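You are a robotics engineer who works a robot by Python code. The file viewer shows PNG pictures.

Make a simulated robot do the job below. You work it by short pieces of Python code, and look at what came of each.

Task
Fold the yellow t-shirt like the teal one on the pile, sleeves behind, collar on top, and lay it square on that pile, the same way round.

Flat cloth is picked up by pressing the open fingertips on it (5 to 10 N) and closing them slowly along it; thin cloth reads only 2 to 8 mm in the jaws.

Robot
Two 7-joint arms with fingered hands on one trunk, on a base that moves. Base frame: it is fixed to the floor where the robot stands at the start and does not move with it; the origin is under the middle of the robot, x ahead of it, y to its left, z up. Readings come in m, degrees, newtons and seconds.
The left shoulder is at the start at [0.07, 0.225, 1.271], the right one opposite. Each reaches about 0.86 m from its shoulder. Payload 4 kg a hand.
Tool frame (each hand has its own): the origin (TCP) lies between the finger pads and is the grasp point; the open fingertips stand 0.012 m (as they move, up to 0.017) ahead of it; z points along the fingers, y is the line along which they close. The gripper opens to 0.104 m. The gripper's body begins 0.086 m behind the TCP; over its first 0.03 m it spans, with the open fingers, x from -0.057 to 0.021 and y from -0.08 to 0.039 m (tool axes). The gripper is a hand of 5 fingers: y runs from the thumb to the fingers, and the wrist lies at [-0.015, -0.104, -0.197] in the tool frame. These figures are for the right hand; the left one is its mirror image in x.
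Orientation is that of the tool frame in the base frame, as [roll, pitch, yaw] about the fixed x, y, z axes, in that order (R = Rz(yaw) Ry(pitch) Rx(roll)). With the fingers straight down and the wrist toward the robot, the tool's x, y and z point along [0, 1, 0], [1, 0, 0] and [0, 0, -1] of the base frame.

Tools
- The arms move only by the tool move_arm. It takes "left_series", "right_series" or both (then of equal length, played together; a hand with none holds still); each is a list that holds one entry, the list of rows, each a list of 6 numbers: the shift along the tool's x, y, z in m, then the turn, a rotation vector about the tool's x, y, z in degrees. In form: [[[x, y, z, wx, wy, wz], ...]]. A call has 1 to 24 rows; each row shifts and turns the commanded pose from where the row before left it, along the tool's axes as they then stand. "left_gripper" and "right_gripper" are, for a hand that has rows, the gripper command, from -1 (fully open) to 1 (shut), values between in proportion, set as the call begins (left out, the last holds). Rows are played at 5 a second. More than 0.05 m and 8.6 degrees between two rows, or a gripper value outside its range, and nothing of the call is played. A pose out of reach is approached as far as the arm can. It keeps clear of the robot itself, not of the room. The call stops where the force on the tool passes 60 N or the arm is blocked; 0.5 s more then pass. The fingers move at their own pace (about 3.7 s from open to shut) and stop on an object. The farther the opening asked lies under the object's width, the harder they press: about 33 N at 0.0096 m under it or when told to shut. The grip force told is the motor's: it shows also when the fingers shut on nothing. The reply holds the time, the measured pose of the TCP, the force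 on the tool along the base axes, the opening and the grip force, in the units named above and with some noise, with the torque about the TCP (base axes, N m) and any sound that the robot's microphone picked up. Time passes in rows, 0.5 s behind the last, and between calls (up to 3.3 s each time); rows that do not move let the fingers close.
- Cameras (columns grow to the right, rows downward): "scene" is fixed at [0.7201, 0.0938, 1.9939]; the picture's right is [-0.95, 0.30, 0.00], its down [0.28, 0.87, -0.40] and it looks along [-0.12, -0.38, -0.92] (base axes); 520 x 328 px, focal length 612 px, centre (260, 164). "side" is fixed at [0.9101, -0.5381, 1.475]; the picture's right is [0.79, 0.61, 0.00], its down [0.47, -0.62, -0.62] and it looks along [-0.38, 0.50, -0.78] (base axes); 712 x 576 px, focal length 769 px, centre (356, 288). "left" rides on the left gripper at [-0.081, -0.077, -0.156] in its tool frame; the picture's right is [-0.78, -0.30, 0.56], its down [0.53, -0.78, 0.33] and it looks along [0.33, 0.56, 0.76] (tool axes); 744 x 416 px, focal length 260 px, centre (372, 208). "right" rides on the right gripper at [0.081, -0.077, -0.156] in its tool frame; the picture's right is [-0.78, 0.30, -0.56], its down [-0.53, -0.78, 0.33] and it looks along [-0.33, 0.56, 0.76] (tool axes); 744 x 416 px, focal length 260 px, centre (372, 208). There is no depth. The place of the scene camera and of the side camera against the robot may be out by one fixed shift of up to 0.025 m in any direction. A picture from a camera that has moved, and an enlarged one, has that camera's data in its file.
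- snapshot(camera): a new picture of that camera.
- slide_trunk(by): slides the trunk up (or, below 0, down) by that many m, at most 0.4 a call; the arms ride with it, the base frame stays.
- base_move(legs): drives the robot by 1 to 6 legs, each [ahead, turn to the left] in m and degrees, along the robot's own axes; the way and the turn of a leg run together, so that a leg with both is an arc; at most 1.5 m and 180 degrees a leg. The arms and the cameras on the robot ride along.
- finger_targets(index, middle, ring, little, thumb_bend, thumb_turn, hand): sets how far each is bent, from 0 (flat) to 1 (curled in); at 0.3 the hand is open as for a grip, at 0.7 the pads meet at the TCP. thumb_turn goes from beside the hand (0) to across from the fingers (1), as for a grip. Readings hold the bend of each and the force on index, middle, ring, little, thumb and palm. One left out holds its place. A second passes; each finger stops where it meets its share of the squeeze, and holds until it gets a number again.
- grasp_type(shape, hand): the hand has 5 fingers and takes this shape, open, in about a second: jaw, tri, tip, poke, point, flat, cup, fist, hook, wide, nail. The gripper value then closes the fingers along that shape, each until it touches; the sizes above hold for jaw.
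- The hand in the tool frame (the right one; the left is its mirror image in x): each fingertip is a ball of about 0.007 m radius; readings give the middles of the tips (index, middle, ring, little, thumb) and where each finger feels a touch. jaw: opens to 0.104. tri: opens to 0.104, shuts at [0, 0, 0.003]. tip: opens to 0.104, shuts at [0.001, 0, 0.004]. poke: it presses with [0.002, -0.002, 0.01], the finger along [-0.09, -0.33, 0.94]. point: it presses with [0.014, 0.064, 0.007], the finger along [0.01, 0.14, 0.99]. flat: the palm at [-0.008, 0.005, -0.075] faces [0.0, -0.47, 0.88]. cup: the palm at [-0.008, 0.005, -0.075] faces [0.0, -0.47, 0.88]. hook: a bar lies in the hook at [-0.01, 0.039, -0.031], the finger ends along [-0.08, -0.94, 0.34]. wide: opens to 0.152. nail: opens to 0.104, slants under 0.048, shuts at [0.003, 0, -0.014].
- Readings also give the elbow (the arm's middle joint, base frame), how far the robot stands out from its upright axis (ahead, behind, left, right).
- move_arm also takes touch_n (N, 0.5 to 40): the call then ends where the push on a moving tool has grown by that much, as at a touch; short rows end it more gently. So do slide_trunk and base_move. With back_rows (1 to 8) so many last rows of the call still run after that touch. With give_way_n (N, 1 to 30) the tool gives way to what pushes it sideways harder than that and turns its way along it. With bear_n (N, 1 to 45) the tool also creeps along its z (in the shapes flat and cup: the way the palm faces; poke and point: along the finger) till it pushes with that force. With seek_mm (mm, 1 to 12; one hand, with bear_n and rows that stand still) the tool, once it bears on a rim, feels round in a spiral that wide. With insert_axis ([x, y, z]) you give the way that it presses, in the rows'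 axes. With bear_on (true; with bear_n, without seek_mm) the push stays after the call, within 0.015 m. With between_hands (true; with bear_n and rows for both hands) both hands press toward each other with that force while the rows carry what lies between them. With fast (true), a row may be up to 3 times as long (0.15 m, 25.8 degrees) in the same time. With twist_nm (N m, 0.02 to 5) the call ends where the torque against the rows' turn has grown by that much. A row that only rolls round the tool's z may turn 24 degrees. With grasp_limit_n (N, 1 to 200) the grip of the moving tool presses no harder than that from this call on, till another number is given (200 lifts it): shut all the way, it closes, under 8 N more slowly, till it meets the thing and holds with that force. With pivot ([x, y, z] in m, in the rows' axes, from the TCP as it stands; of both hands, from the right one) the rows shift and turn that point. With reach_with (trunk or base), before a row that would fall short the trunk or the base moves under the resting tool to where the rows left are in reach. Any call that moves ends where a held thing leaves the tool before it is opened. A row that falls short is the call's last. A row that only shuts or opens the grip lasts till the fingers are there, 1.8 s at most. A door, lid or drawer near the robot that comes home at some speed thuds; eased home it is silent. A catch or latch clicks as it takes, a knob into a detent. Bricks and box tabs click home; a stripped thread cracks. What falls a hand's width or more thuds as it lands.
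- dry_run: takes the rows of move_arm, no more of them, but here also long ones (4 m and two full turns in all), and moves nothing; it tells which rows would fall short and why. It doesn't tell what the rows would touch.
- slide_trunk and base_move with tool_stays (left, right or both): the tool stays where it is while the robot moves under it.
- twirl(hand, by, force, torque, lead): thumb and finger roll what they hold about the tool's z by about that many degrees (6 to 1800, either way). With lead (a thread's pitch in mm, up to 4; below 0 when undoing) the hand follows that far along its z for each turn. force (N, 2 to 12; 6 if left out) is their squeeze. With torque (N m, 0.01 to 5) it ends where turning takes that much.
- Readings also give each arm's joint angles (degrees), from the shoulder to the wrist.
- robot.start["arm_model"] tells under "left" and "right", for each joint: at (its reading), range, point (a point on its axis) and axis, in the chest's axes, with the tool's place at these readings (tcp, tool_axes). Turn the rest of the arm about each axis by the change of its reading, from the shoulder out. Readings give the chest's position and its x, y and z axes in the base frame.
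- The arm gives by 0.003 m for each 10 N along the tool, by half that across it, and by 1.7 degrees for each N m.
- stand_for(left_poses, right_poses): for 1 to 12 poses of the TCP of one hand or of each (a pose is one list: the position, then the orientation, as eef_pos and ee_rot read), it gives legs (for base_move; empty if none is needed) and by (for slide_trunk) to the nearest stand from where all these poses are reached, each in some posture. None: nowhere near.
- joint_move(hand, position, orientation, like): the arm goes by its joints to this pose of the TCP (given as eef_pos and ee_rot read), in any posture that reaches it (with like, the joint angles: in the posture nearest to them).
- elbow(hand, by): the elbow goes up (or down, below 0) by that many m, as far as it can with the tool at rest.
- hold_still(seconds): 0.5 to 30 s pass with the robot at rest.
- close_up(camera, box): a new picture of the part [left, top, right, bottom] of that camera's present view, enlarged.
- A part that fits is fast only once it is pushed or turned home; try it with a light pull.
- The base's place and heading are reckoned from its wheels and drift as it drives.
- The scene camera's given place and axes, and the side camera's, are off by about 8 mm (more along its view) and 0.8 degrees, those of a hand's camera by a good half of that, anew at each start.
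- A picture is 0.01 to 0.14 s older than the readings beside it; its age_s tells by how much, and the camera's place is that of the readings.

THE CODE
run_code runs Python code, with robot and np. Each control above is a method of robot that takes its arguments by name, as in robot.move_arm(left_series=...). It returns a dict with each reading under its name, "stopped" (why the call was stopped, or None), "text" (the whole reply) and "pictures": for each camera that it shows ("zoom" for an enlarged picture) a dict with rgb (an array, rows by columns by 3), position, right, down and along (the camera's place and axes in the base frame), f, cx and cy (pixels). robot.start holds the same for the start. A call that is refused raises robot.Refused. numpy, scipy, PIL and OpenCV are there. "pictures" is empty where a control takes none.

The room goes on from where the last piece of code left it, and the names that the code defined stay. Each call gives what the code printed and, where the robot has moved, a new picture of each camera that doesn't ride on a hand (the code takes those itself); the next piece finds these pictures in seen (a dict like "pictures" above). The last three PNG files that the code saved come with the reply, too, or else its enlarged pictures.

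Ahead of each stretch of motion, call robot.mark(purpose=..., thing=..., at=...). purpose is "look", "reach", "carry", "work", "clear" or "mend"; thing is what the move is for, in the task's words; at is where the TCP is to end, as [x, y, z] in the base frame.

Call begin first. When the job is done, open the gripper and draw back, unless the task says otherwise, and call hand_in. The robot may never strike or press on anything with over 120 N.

Request:
begin()

```text
The code runs in /workdir/runs/start0.
clock: 0.0
left_eef_pos: [0.5705, 0.0728, 0.9892]
left_ee_rot: [-180.0, 0.0, 90.0]
left_ft_force: [0.0, 0.0, 0.0]
left_ft_torque: [0.0, 0.0, 0.0]
left_gripper_width: 0.1036
left_grip_force: 0.0
left_shape: jaw
left_bend: [0.3, 0.3, 0.3, 0.3, 0.3, 0.97]
left_finger forces: [0.1, 0.0, 0.1, 0.0, 0.0, 0.0]
left_fingertips: [[-0.0056, 0.0572, 0.0035], [0.0113, 0.0582, 0.0032], [0.0282, 0.0606, -0.0002], [0.0426, 0.0572, -0.0191], [-0.0003, -0.0585, 0.0021]]
left_joint angles: [34.1, 5.9, -30.7, 103.6, 3.6, -98.1, 31.5]
left_elbow: [0.269, 0.249, 1.008]
right_eef_pos: [0.3497, -0.3966, 1.0229]
right_ee_rot: [180.0, 0.0, 90.0]
right_ft_force: [0.0, 0.0, 0.0]
right_ft_torque: [0.0, 0.0, 0.0]
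right_gripper_width: 0.1036
right_grip_force: 0.0
right_shape: jaw
right_bend: [0.3, 0.3, 0.3, 0.3, 0.3, 0.97]
right_finger forces: [0.0, 0.1, 0.0, 0.0, 0.1, 0.1]
right_fingertips: [[0.0062, 0.0583, 0.003], [-0.0111, 0.0592, 0.0044], [-0.0275, 0.0596, 0.0], [-0.0431, 0.057, -0.0189], [0.0001, -0.0586, 0.0019]]
right_joint angles: [-32.1, 49.0, 42.3, 139.3, 57.0, -81.1, 16.7]
right_elbow: [-0.027, -0.483, 1.089]
trunk travel left (down, up): [-0.766, 0.174]
robot x, y, heading: [0.0009, -0.0002, -0.1]
stands out: [0.65, 0.27, 0.31, 0.56]
chest position: [0.0002, -0.0002, 1.2714]
chest axes: [[1.0, 0.0, -0.0001], [0.0, 1.0, 0.0001], [0.0001, -0.0001, 1.0]]
at 0 s; pictures: scene, side
```

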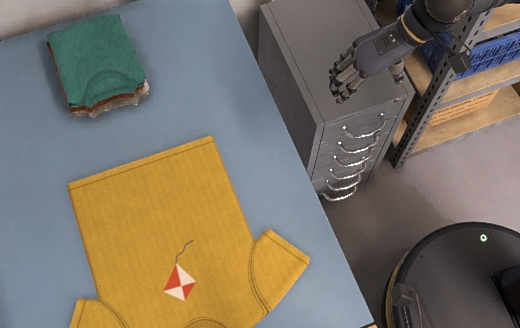

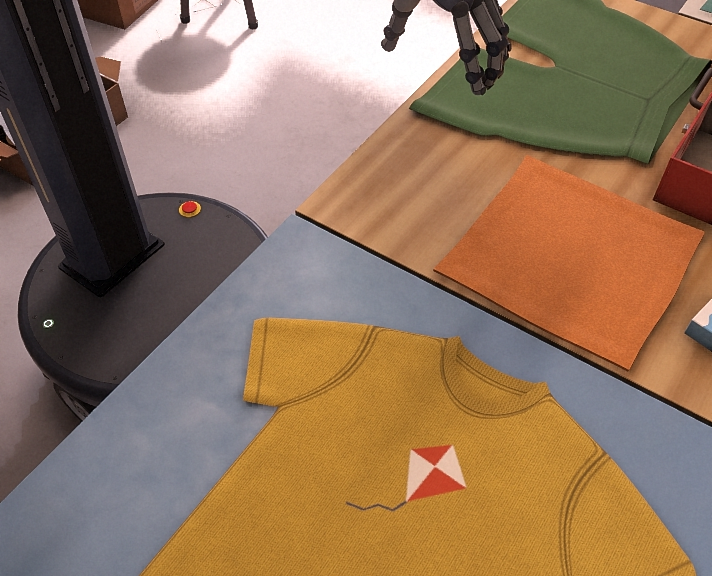

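```python
import numpy as np, json
from PIL import Image
print(robot.start.keys())
for k,v in robot.start['pictures'].items():
    print(k,{a:b for a,b in v.items() if a!='rgb'})
print(robot.start['arm_model'])
r=robot.close_up(camera='scene',box=[30,0,170,130])
print(r['text'])
Image.fromarray(r['pictures']['zoom']['rgb']).save('z1.png')
for c in ['left','right']:
    r=robot.snapshot(camera=c)
    Image.fromarray(r['pictures'][c]['rgb']).save(c+'.png')
    print({a:b for a,b in r['pictures'][c].items() if a!='rgb'})
```

```text
dict_keys(['stopped', 'text', 'clock', 'left_eef_pos', 'left_ee_rot', 'left_ft_force', 'left_ft_torque', 'left_gripper_width', 'left_grip_force', 'left_shape', 'left_bend', 'left_finger forces', 'left_fingertips', 'left_joint angles', 'left_elbow', 'right_eef_pos', 'right_ee_rot', 'right_ft_force', 'right_ft_torque', 'right_gripper_width', 'right_grip_force', 'right_shape', 'right_bend', 'right_finger forces', 'right_fingertips', 'right_joint angles', 'right_elbow', 'trunk travel left (down, up)', 'robot x, y, heading', 'stands out', 'chest position', 'chest axes', 'pictures', 'arm_model'])
scene {'position': array([0.7201, 0.0938, 1.9939]), 'right': array([-0.9525,  0.3045,  0.    ]), 'down': array([ 0.2793,  0.8739, -0.3978]), 'along': array([-0.1211, -0.3789, -0.9175]), 'f': 612.1, 'cx': 260.0, 'cy': 164.0, 'age_s': 0.11}
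right {'position': array([ 0.2724, -0.3148,  1.1786]), 'right': array([ 0.2961, -0.7762,  0.5566]), 'down': array([-0.7768, -0.5347, -0.3325]), 'along': array([ 0.5558, -0.334 , -0.7613]), 'f': 260.3, 'cx': 372.0, 'cy': 208.0, 'age_s': 0.104}
left {'position': array([ 0.4928, -0.0084,  1.1453]), 'right': array([-0.2959, -0.7762, -0.5567]), 'down': array([-0.777 ,  0.5346, -0.3325]), 'along': array([ 0.5557,  0.3342, -0.7613]), 'f': 260.3, 'cx': 372.0, 'cy': 208.0, 'age_s': 0.095}
side {'position': array([ 0.9101, -0.5381,  1.475 ]), 'right': array([0.7948, 0.6068, 0.    ]), 'down': array([ 0.4742, -0.6211, -0.6241]), 'along': array([-0.3787,  0.496 , -0.7814]), 'f': 769.1, 'cx': 356.0, 'cy': 288.0, 'age_s': 0.112}
{'left': {'at': [34.07, 5.87, -30.66, 103.6, 3.58, -98.07, 31.5], 'range': [[-66.0, 170.0], [-23.0, 147.0], [-147.0, 147.0], [2.0, 144.0], [-164.0, 164.0], [-115.0, 115.0], [-172.0, 172.0]], 'point': [[0.0698, 0.1552, 0.0001], [0.0698, 0.2252, 0.0], [0.125, 0.2353, -0.0815], [0.2686, 0.2488, -0.2631], [0.3415, 0.1971, -0.2155], [0.4658, 0.0881, -0.0847], [0.4989, 0.0881, -0.1287]], 'axis': [[0.0, -1.0, 0.0001], [0.8282, 0.0001, 0.5604], [-0.5574, -0.1022, 0.8239], [-0.3731, -0.8557, -0.3586], [-0.5898, 0.5171, -0.6203], [-0.4171, -0.8528, -0.3143], [-0.6019, 0.0, 0.7986]], 'slides': [False, False, False, False, False, False, False], 'tcp': [0.5703, 0.0731, -0.282], 'tool_axes': [[-0.0002, 1.0, -0.0002], [1.0, 0.0002, 0.0001], [0.0001, -0.0002, -1.0]]}, 'right': {'at': [-32.08, 49.01, 42.32, 139.27, 56.96, -81.1, 16.7], 'range': [[-66.0, 170.0], [-23.0, 147.0], [-147.0, 147.0], [2.0, 144.0], [-164.0, 164.0], [-115.0, 115.0], [-172.0, 172.0]], 'point': [[0.0698, -0.1548, 0.0001], [0.0698, -0.2248, 0.0001], [0.0354, -0.2996, -0.0549], [-0.0272, -0.4828, -0.1825],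 [0.0661, -0.4712, -0.145], [0.245, -0.4113, -0.051], [0.2781, -0.4113, -0.0949]], 'axis': [[0.0, -1.0, 0.0001], [-0.8474, 0.0001, 0.5309], [-0.3482, -0.7549, -0.5557], [-0.2741, -0.4849, 0.8305], [0.8488, 0.2839, 0.446], [0.2295, -0.9578, 0.173], [0.6018, -0.0001, -0.7986]], 'slides': [False, False, False, False, False, False, False], 'tcp': [0.3495, -0.3963, -0.2482], 'tool_axes': [[0.0, 1.0, 0.0], [1.0, 0.0, 0.0], [0.0, 0.0, -1.0]]}}
2.52 times; it has an f, cx and cy of its own
{'position': array([ 0.4928, -0.0084,  1.1453]), 'right': array([-0.2959, -0.7762, -0.5567]), 'down': array([-0.777 ,  0.5346, -0.3325]), 'along': array([ 0.5557,  0.3342, -0.7613]), 'f': 260.3, 'cx': 372.0, 'cy': 208.0, 'age_s': 0.095}
{'position': array([ 0.2724, -0.3148,  1.1786]), 'right': array([ 0.2961, -0.7762,  0.5566]), 'down': array([-0.7768, -0.5347, -0.3325]), 'along': array([ 0.5558, -0.334 , -0.7613]), 'f': 260.3, 'cx': 372.0, 'cy': 208.0, 'age_s': 0.104}
at 0 s; pictures: z1.png, left.png, right.png
```

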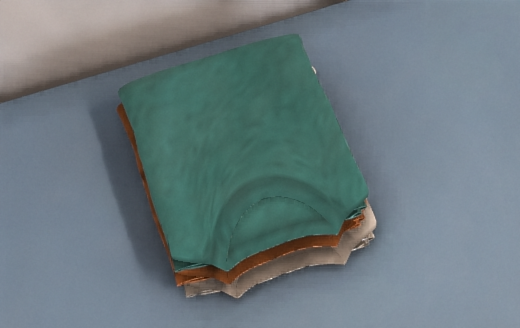

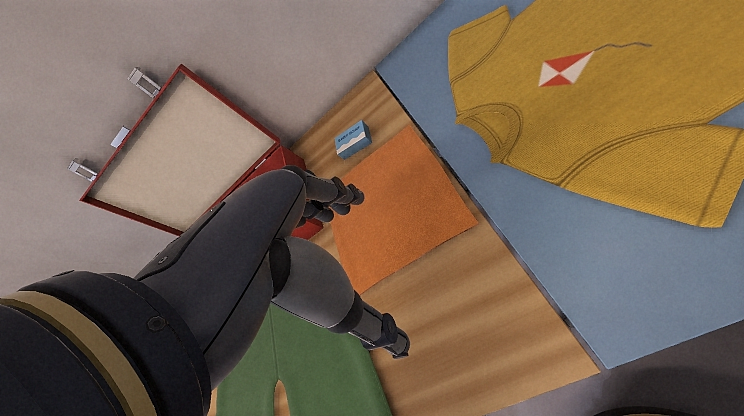

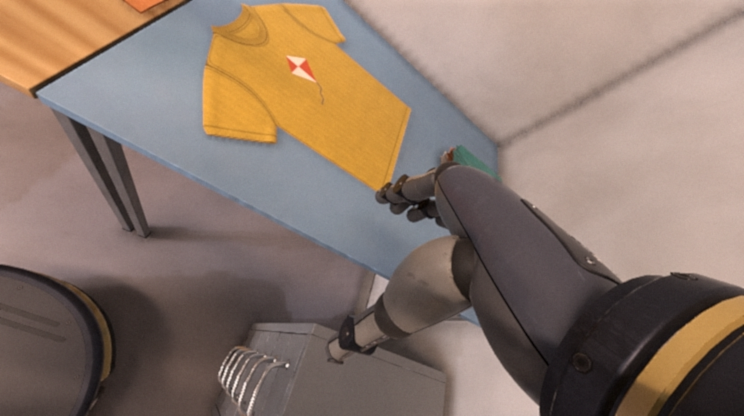

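```python
import pickle
P0=robot.start['pictures']
def ray(p,u,v):
    d=np.array(p['along'])+np.array(p['right'])*(u-p['cx'])/p['f']+np.array(p['down'])*(v-p['cy'])/p['f']
    return np.array(p['position']),d/np.linalg.norm(d)
def onz(p,u,v,z):
    o,d=ray(p,u,v); return o+d*(z-o[2])/d[2]
def proj(p,X):
    d=np.array(X)-p['position']; a=d@p['along']
    return np.array([p['cx']+p['f']*(d@p['right'])/a,p['cy']+p['f']*(d@p['down'])/a])
def tri(obs):
    A=np.zeros((3,3));b=np.zeros(3)
    for p,u,v in obs:
        o,d=ray(p,u,v);M=np.eye(3)-np.outer(d,d);A+=M;b+=M@o
    X=np.linalg.solve(A,b)
    return X,[np.round(proj(p,X)-[u,v],1) for p,u,v in obs]
def save(p,name,s=1):
    im=Image.fromarray(p['rgb'])
    if s!=1: im=im.resize((int(im.width*s),int(im.height*s)),Image.BICUBIC)
    im.save(name)
save(P0['scene'],'a.png',2.5)
save(P0['left'],'b.png',2)
save(P0['right'],'c.png',2)
```

```text
at 0 s; pictures: a.png, b.png, c.png
```

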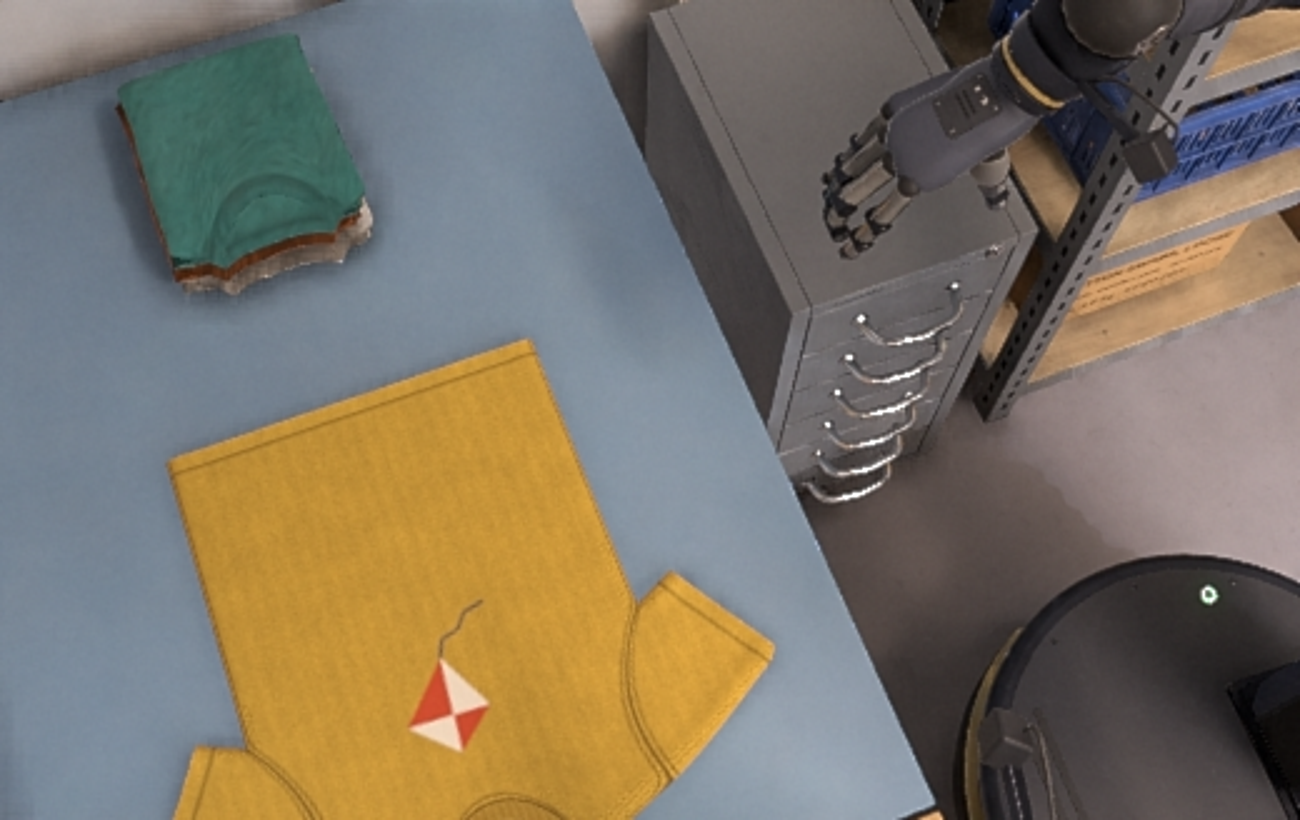

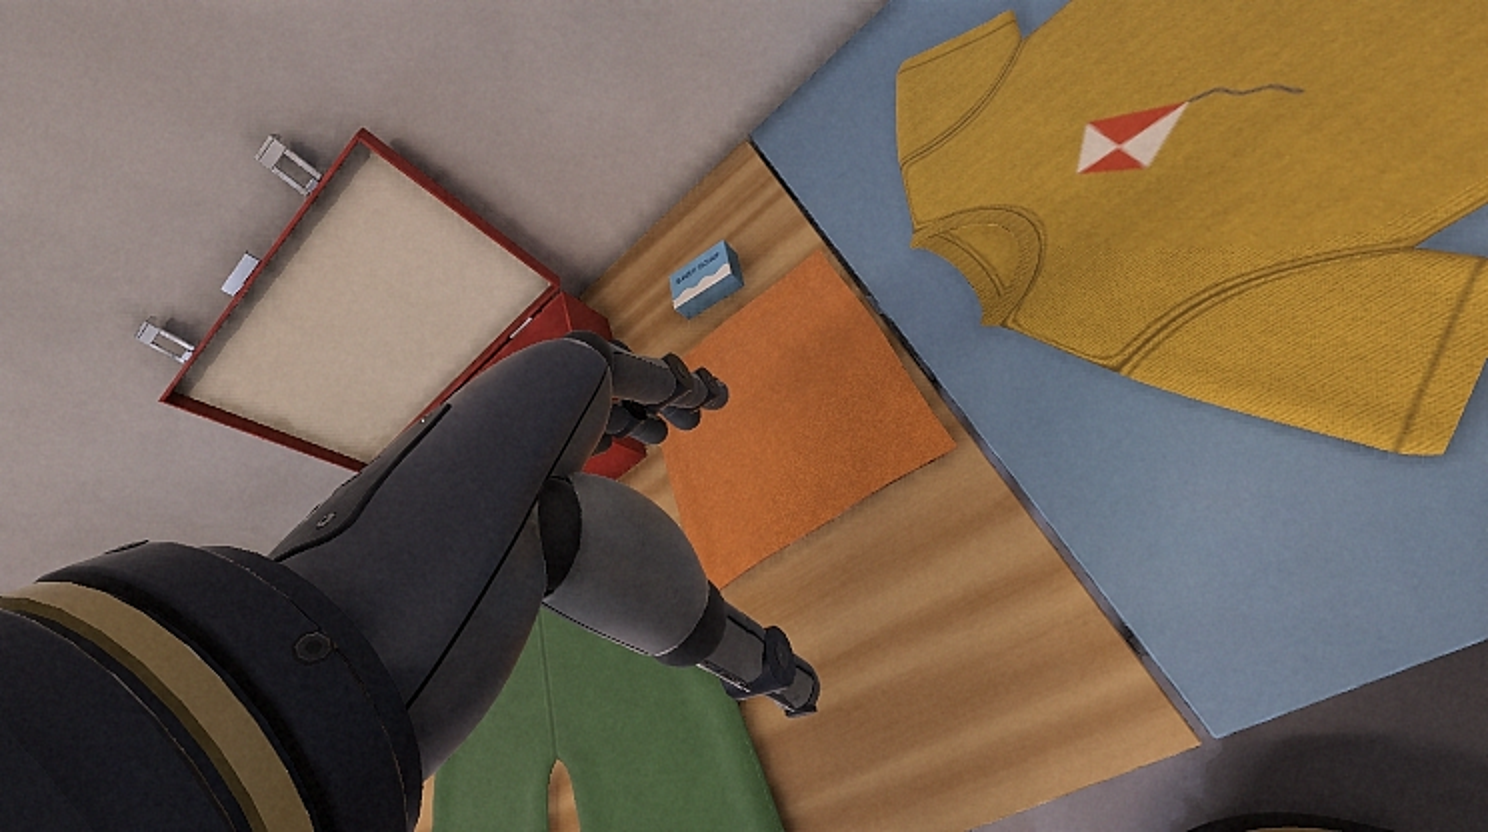

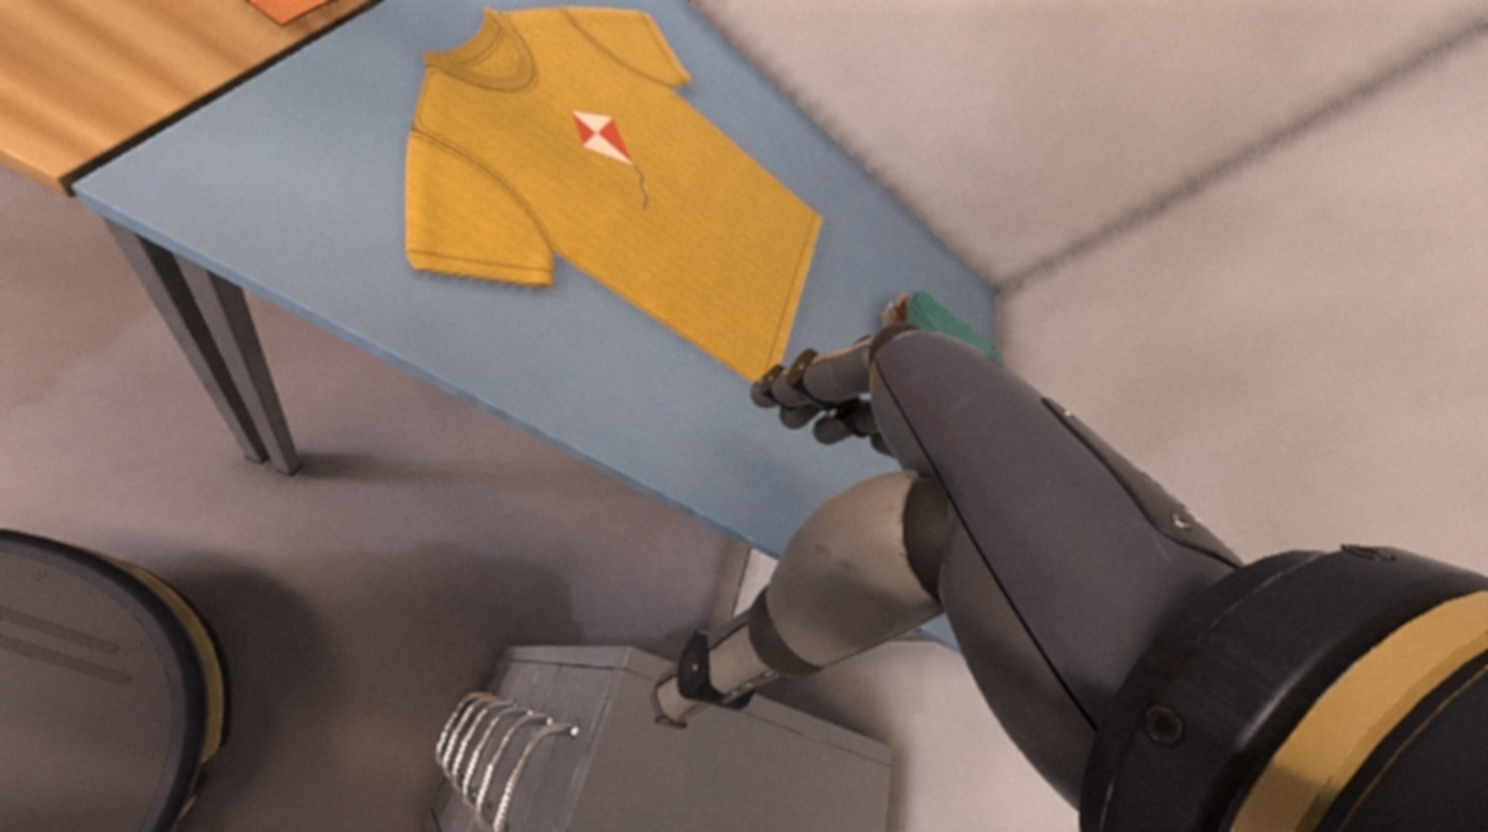

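```python
S,D,L,R=P0['scene'],P0['side'],P0['left'],P0['right']
feat={
'kite_c':[(S,453/2.5,713/2.5),(D,435,467),(L,1119/2,146/2),(R,597/2,133/2)],
'kite_b':[(S,441/2.5,658/2.5),(D,407,501),(L,1188/2,101/2),(R,632/2,165/2)],
'kite_t':[(S,461/2.5,752/2.5),(D,453,445),(L,1078/2,173/2),(R,573/2,111/2)],
'nsl_top':[(S,774/2.5,650/2.5),(D,255,319),(L,1444/2,455/2),(R,411/2,268/2)],
'nsl_bot':[(S,671/2.5,571/2.5),(D,244,401),(R,552/2,286/2)],
'npit':[(S,637/2.5,602/2.5),(D,277,408),(L,1417/2,246/2),(R,555/2,252/2)],
'tabcorner':[(S,934/2.5,805/2.5),(D,295,213),(L,1214/2,738/2),(R,73/2,186/2)],
'fhem':[(S,167/2.5,461/2.5),(R,822/2,215/2)],
'fsl_bot':[(S,195/2.5,746/2.5),(L,1011/2,11/2),(R,691/2,81/2)],
'ncol':[(D,458,337),(L,983/2,325/2),(R,424/2,53/2)],
'fcol':[(D,547,383),(L,912/2,245/2),(R,486/2,8/2)],
}
for k,o in feat.items():
    X,e=tri(o);print(k,X.round(3),[list(x) for x in e])
    oo=[x for x in o if x[0] is L or x[0] is R]
    if len(oo)==2: print('   hands',tri(oo)[0].round(3))
```

```text
kite_c [ 0.781 -0.212  0.759] [[np.float64(4.5), np.float64(-2.4)], [np.float64(15.7), np.float64(3.8)], [np.float64(6.7), np.float64(-2.3)], [np.float64(-1.3), np.float64(-0.6)]]
   hands [ 0.794 -0.212  0.747]
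kite_b [ 0.778 -0.259  0.758] [[np.float64(4.4), np.float64(-2.3)], [np.float64(15.5), np.float64(4.7)], [np.float64(7.2), np.float64(-2.3)], [np.float64(-1.0), np.float64(-0.8)]]
   hands [ 0.792 -0.26   0.746]
kite_t [ 0.782 -0.181  0.759] [[np.float64(4.7), np.float64(-3.1)], [np.float64(15.7), np.float64(3.6)], [np.float64(5.5), np.float64(-2.0)], [np.float64(-1.6), np.float64(-0.6)]]
   hands [ 0.795 -0.18   0.748]
nsl_top [ 0.514 -0.184  0.757] [[np.float64(4.3), np.float64(-3.3)], [np.float64(14.4), np.float64(4.3)], [np.float64(12.2), np.float64(-0.2)], [np.float64(-0.7), np.float64(-0.3)]]
   hands [ 0.519 -0.182  0.748]
nsl_bot [ 0.575 -0.275  0.762] [[np.float64(4.0), np.float64(-4.0)], [np.float64(11.1), np.float64(2.7)], [np.float64(0.5), np.float64(0.1)]]
npit [ 0.611 -0.256  0.757] [[np.float64(4.0), np.float64(-2.5)], [np.float64(15.7), np.float64(4.1)], [np.float64(13.0), np.float64(-3.8)], [np.float64(-1.2), np.float64(0.3)]]
   hands [ 0.619 -0.255  0.746]
tabcorner [ 0.437 -0.025  0.755] [[np.float64(3.7), np.float64(-2.0)], [np.float64(11.1), np.float64(3.1)], [np.float64(11.4), np.float64(2.6)], [np.float64(-2.0), np.float64(-1.3)]]
   hands [ 0.441 -0.019  0.743]
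fhem [ 0.973 -0.503  0.751] [[np.float64(-0.2), np.float64(-0.6)], [np.float64(-0.4), np.float64(-0.1)]]
fsl_bot [ 0.998 -0.25   0.751] [[np.float64(-0.5), np.float64(-0.1)], [np.float64(0.7), np.float64(-0.6)], [np.float64(-0.6), np.float64(-0.2)]]
   hands [ 1.003 -0.251  0.748]
ncol [ 0.707 -0.065  0.763] [[np.float64(9.4), np.float64(-1.3)], [np.float64(9.1), np.float64(-0.8)], [np.float64(-2.8), np.float64(-1.3)]]
   hands [ 0.727 -0.058  0.744]
fcol [ 0.814 -0.06   0.764] [[np.float64(7.7), np.float64(-1.3)], [np.float64(6.4), np.float64(-1.1)], [np.float64(-2.5), np.float64(-1.5)]]
   hands [ 0.838 -0.053  0.746]
at 0 s; pictures: none, as the robot has not moved
```

```python
from scipy.optimize import least_squares
from scipy.spatial.transform import Rotation as Rot
import cv2
cams={'S':S,'D':D,'L':L,'R':R}
def nm(p):
    for k,v in cams.items():
        if v is p: return k
def corr(p,dt,dr):
    q=dict(p);M=Rot.from_rotvec(dr).as_matrix()
    q['position']=np.array(p['position'])+dt
    for a in ['right','down','along']: q[a]=M@np.array(p[a])
    return q
keys=list(feat)
X0=np.array([tri(feat[k])[0][:2] for k in keys])
def unpack(x):
    sh=x[:3];z=x[3];c={}
    for i,k in enumerate('SDLR'):
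        d=x[4+6*i:10+6*i]
        c[k]=(d[:3]+(sh if k in 'SD' else 0),d[3:])
    return sh,z,c,x[28:].reshape(-1,2)
def res(x):
    sh,z,c,X=unpack(x);r=list(sh/0.014)
    for i,k in enumerate('SDLR'):
        d=x[4+6*i:10+6*i];s=1 if k in 'SD' else .55
        r+=list(d[:3]/(0.006*s))+list(d[3:]/(np.radians(.55)*s))
    cc={k:corr(cams[k],*c[k]) for k in c}
    for j,k in enumerate(keys):
        for p,u,v in feat[k]:
            r+=list((proj(cc[nm(p)],[*X[j],z-(0.004 if k=='tabcorner' else 0)])-[u,v])/0.8)
    return np.array(r)
sol=least_squares(res,np.r_[0,0,0,.75,np.zeros(24),X0.ravel()])
sh,zt,cc_,XX=unpack(sol.x)
print(sh,zt,sol.cost)
for k in cc_: print(k,cc_[k][0].round(4),np.degrees(cc_[k][1]).round(2))
for k,x in zip(keys,XX): print(k,x.round(3))
CC={k:corr(cams[k],*cc_[k]) for k in cc_}
def ortho(p,z,x0=0.35,x1=1.25,y0=-1.05,y1=0.15,ppm=900,grid=True):
    # image up = +x , image left = +y
    H=int((x1-x0)*ppm);W=int((y1-y0)*ppm)
    xs=x1-(np.arange(H)+.5)/ppm; ys=y1-(np.arange(W)+.5)/ppm
    Xg,Yg=np.meshgrid(xs,ys,indexing='ij')
    d=np.stack([Xg,Yg,np.full_like(Xg,z)],-1)-p['position']
    a=d@p['along']
    u=p['cx']+p['f']*(d@p['right'])/a-.5; v=p['cy']+p['f']*(d@p['down'])/a-.5
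    u[a<=0]=-10
    im=cv2.remap(np.ascontiguousarray(p['rgb']),u.astype('f4'),v.astype('f4'),cv2.INTER_CUBIC)
    if grid:
        ov=im.copy()
        for x in np.arange(np.ceil(x0*20)/20,x1,.05):
            r=int((x1-x)*ppm);cv2.line(ov,(0,r),(W,r),(255,255,255),1)
        for y in np.arange(np.ceil(y0*20)/20,y1,.05):
            c=int((y1-y)*ppm);cv2.line(ov,(c,0),(c,H),(255,255,255),1)
        im=cv2.addWeighted(im,.75,ov,.25,0)
        for x in np.arange(np.ceil(x0*20)/20,x1,.05):
            cv2.putText(im,'%.2f'%x,(2,int((x1-x)*ppm)+4),0,.38,(255,255,255),1)
        for y in np.arange(np.ceil(y0*20)/20,y1,.05):
            cv2.putText(im,'%.2f'%y,(int((y1-y)*ppm)-18,12),0,.36,(255,255,255),1)
    return im
Image.fromarray(ortho(CC['S'],zt)).save('a.png')
Image.fromarray(ortho(CC['D'],zt)).save('b.png')
Image.fromarray(ortho(CC['R'],zt)).save('c.png')
```

```text
[0.01311127 0.00435789 0.00165491] 0.7536916466405558 13.298977427352561
S [0.0098 0.0036 0.0031] [-0.1   0.67 -0.27]
D [0.0188 0.0059 0.0005] [-0.06 -0.02 -0.16]
L [-0.0009 -0.0017  0.0005] [-0.17  0.21 -0.05]
R [ 0.0001  0.0015 -0.0006] [0.17 0.1  0.06]
kite_c [ 0.785 -0.21 ]
kite_b [ 0.783 -0.258]
kite_t [ 0.786 -0.179]
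nsl_top [ 0.516 -0.182]
nsl_bot [ 0.579 -0.271]
npit [ 0.613 -0.254]
tabcorner [ 0.439 -0.021]
fhem [ 0.964 -0.5  ]
fsl_bot [ 0.99  -0.249]
ncol [ 0.717 -0.06 ]
fcol [ 0.827 -0.054]
at 0 s; pictures: a.png, b.png, c.png
```

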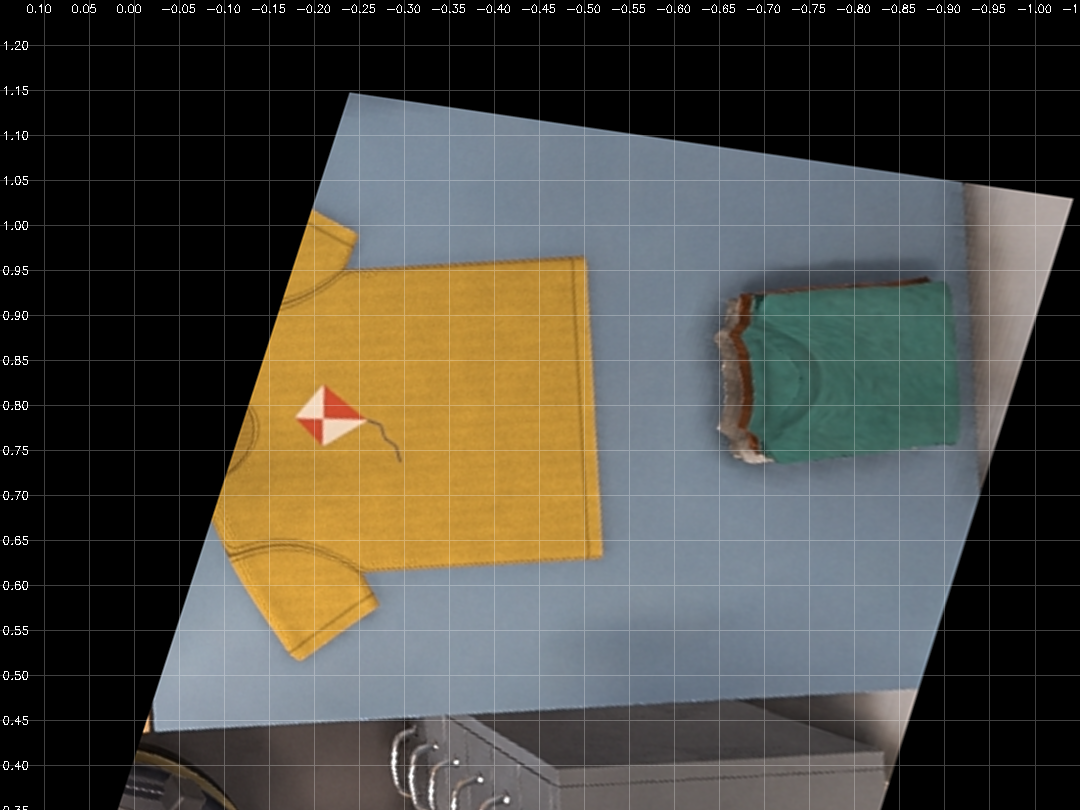

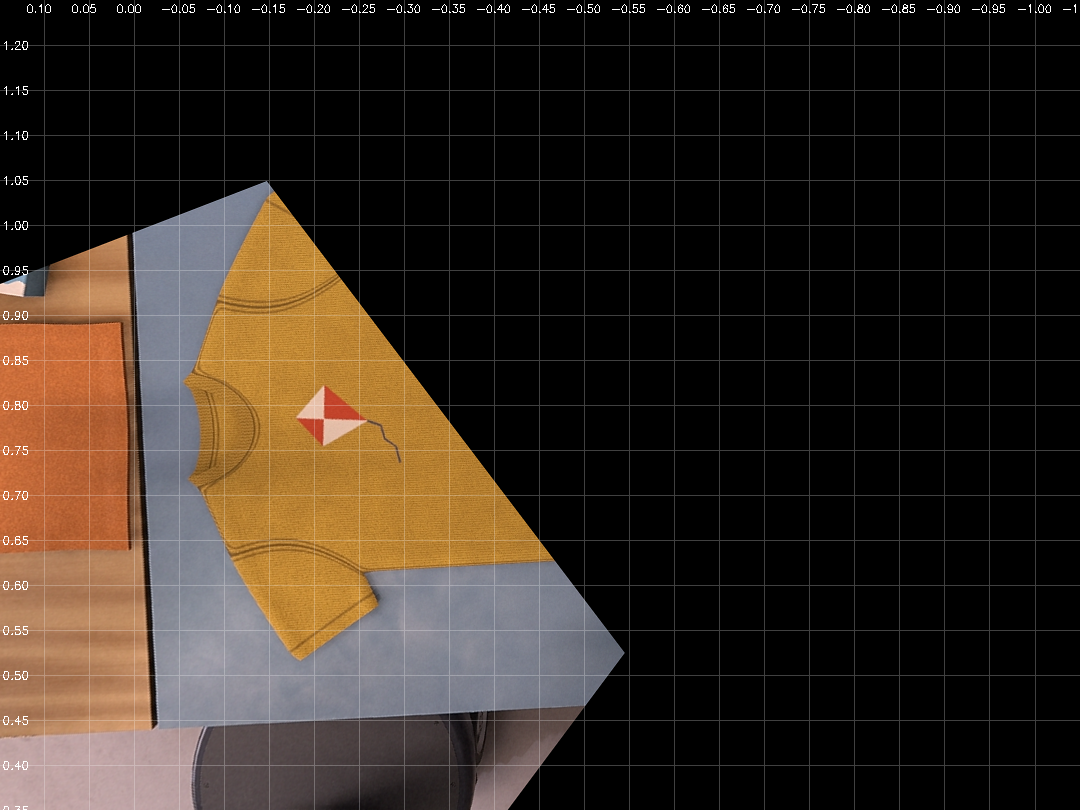

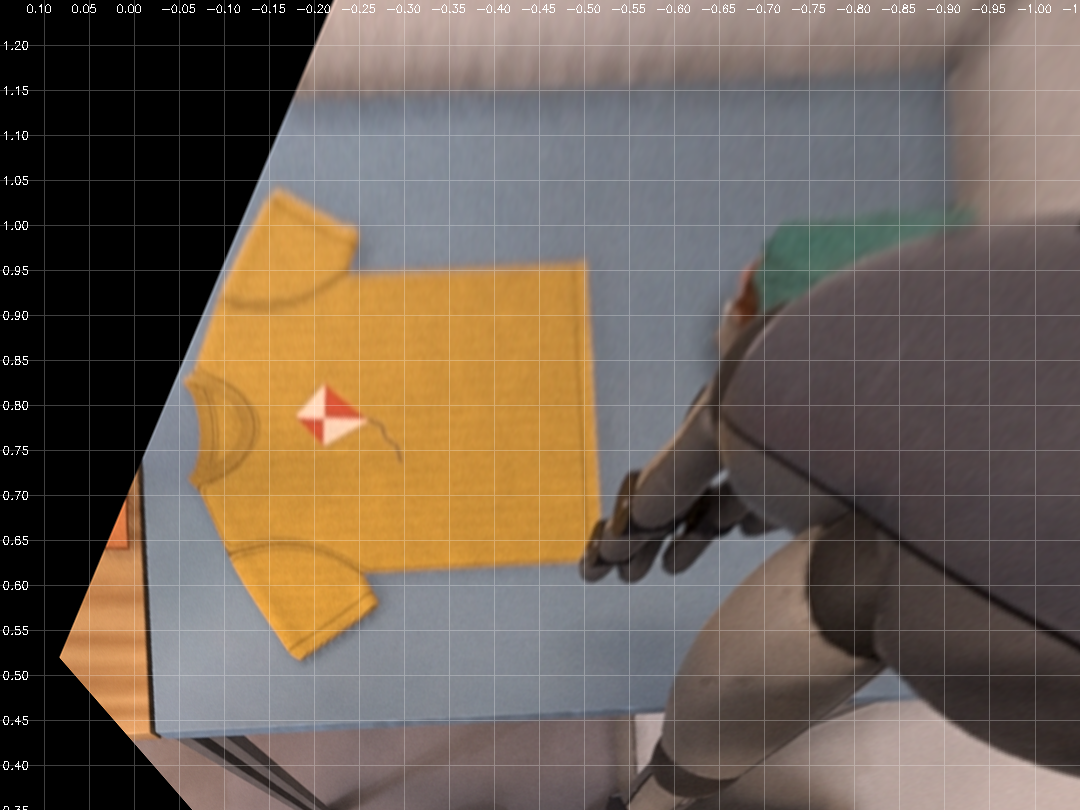

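```python
cS,cD,cL,cR=[CC[k] for k in 'SDLR']
print('cab FL',tri([(cS,808/2.5,307/2.5),(cR,630/2,650/2)]))
print('cab BL',tri([(cS,650/2.5,14/2.5),(cR,890/2,745/2)]))
X=tri([(cS,808/2.5,307/2.5),(cR,630/2,650/2)])[0]
print('cab FR',onz(cS,1037/2.5,228/2.5,X[2]))
print('handle',tri([(cS,861/2.5,319/2.5),(cR,574/2,731/2)]), onz(cS,905/2.5,345/2.5,X[2]-0.05))
print('legs',onz(cR,290/2,474/2,0),onz(cR,255/2,462/2,0),onz(cR,300/2,468/2,0))
print('shelf foot',onz(cS,990/2.5,420/2.5,0))
for z in (0.2,0.25,0.3,0.35):
    print(z,[onz(cS,u/2.5,v/2.5,z).round(3) for u,v in [(1185,555),(1020,628),(965,790)]],[onz(cD,u,v,z).round(3) for u,v in [(20,320),(170,194),(262,235),(60,388)]])
print('led',tri([(cS,1208/2.5,595/2.5),(cD,48,323)]))
print('pile far-left corner',tri([(cS,174/2.5,262/2.5),(cR,918/2,291/2)]))
r=robot.close_up(camera='scene',box=[40,50,160,126]);save(r['pictures']['zoom'],'a.png',2)
r=robot.close_up(camera='right',box=[420,125,520,195]);save(r['pictures']['zoom'],'b.png',1)
r=robot.close_up(camera='side',box=[400,310,580,440]);save(r['pictures']['zoom'],'c.png',1.5)
```

```text
cab FL (array([ 0.34611917, -0.52401035,  0.63824903]), [array([0.2, 0.5]), array([0.6, 0.1])])
cab BL (array([ 0.37631092, -0.94474723,  0.5978789 ]), [array([-0.2,  0.7]), array([0.6, 0.6])])
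cab FR [ 0.09005547 -0.53950275  0.63824903]
handle (array([ 0.26600805, -0.54182182,  0.53029611]), [array([0.3, 0.6]), array([0.9, 0. ])]) [ 0.25235531 -0.47674397  0.58824903]
legs [ 0.464057   -0.04955133  0.        ] [0.45784842 0.00247008 0.        ] [ 0.47986466 -0.05469045  0.        ]
shelf foot [-0.01830391 -0.56883863  0.        ]
0.2 [array([-0.102, -0.261,  0.2  ]), array([ 0.13 , -0.238,  0.2  ]), array([ 0.269, -0.079,  0.2  ])] [array([-0.185, -0.207,  0.2  ]), array([-0.205,  0.238,  0.2  ]), array([0.054, 0.271, 0.2  ]), array([ 0.01 , -0.262,  0.2  ])]
0.25 [array([-0.079, -0.251,  0.25 ]), array([ 0.147, -0.228,  0.25 ]), array([ 0.281, -0.075,  0.25 ])] [array([-0.141, -0.219,  0.25 ]), array([-0.16 ,  0.208,  0.25 ]), array([0.088, 0.239, 0.25 ]), array([ 0.046, -0.273,  0.25 ])]
0.3 [array([-0.056, -0.241,  0.3  ]), array([ 0.164, -0.219,  0.3  ]), array([ 0.294, -0.07 ,  0.3  ])] [array([-0.097, -0.232,  0.3  ]), array([-0.116,  0.178,  0.3  ]), array([0.123, 0.208, 0.3  ]), array([ 0.082, -0.284,  0.3  ])]
0.35 [array([-0.032, -0.231,  0.35 ]), array([ 0.18, -0.21,  0.35]), array([ 0.307, -0.065,  0.35 ])] [array([-0.054, -0.245,  0.35 ]), array([-0.071,  0.147,  0.35 ]), array([0.157, 0.176, 0.35 ]), array([ 0.118, -0.294,  0.35 ])]
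led (array([-0.07612582, -0.19485696,  0.26649049]), [array([ 0.2, -0.3]), array([0.6, 0.2])])
pile far-left corner (array([ 0.91425483, -0.66642708,  0.79778098]), [array([-0.,  0.]), array([ 0., -0.])])
at 0 s; pictures: a.png, b.png, c.png
```

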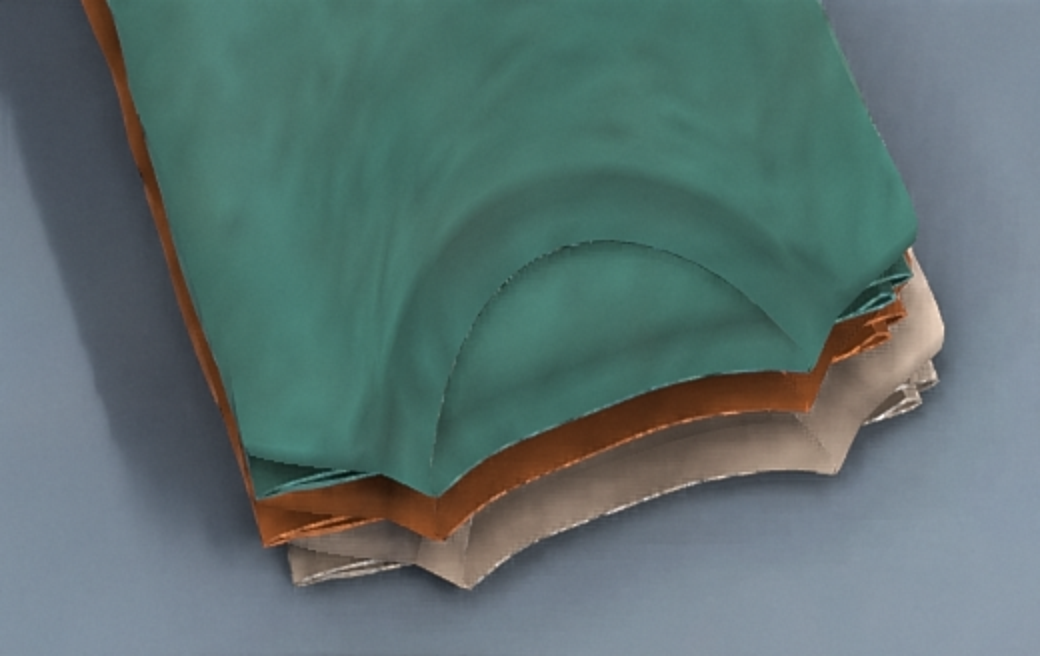

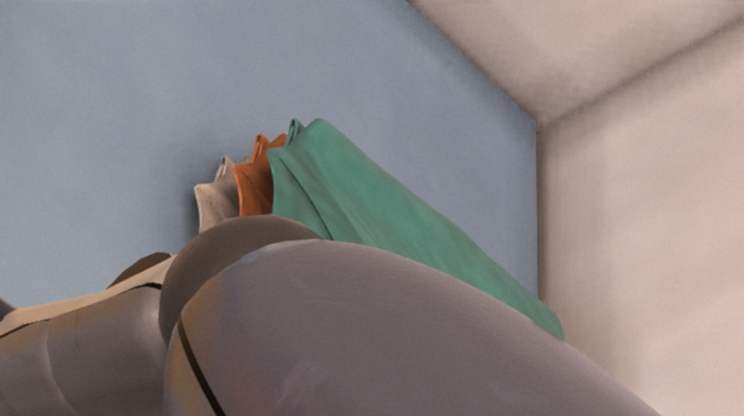

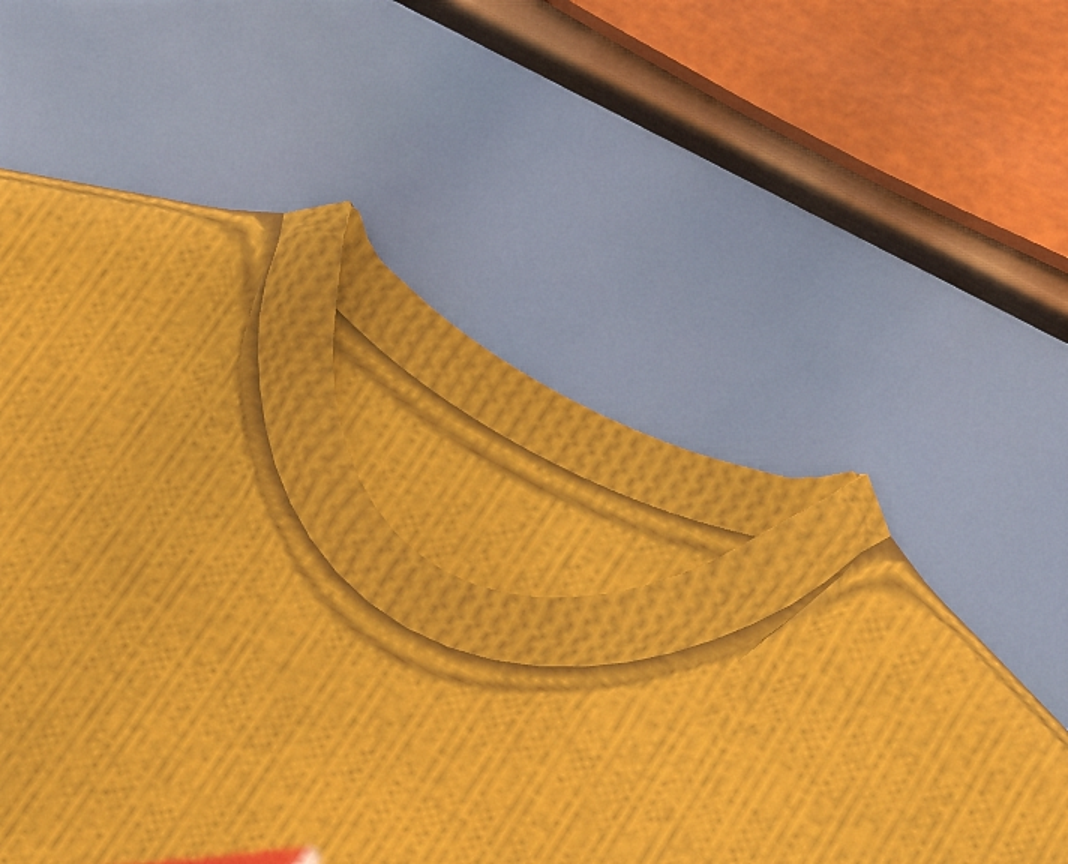

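```python
def cz(cam,box):
    p=robot.close_up(camera=cam,box=box)['pictures']['zoom']
    k={'scene':'S','side':'D','left':'L','right':'R'}[cam]
    return corr(p,*cc_[k])
zl=cz('right',[30,85,190,250]);save(zl,'a.png',1.6)
zh=cz('scene',[290,70,460,215]);save(zh,'b.png',2.2)
zp=cz('scene',[30,0,170,130])
Image.fromarray(ortho(zp,0.80,0.68,0.98,-0.96,-0.60,2600)).save('c.png')
print(zl['rgb'].shape,zh['rgb'].shape)
r=robot.dry_run(right_series=[[[0.15,0.17,0,0,0,0]]]);print(r)
```

```text
(416, 744, 3) (328, 520, 3)
{'stopped': None, 'text': 'every row is in reach\nright fingertips at the last pose, as now bent (base frame): [[0.578, -0.24, 1.02], [0.579, -0.257, 1.019], [0.579, -0.274, 1.023], [0.577, -0.289, 1.042], [0.461, -0.246, 1.021]]', 'every row is in reach': '', 'right fingertips at the last pose, as now bent (base frame)': [[0.578, -0.24, 1.02], [0.579, -0.257, 1.019], [0.579, -0.274, 1.023], [0.577, -0.289, 1.042], [0.461, -0.246, 1.021]], 'pictures': {}}
at 0 s; pictures: scene, side, a.png, b.png, c.png
```

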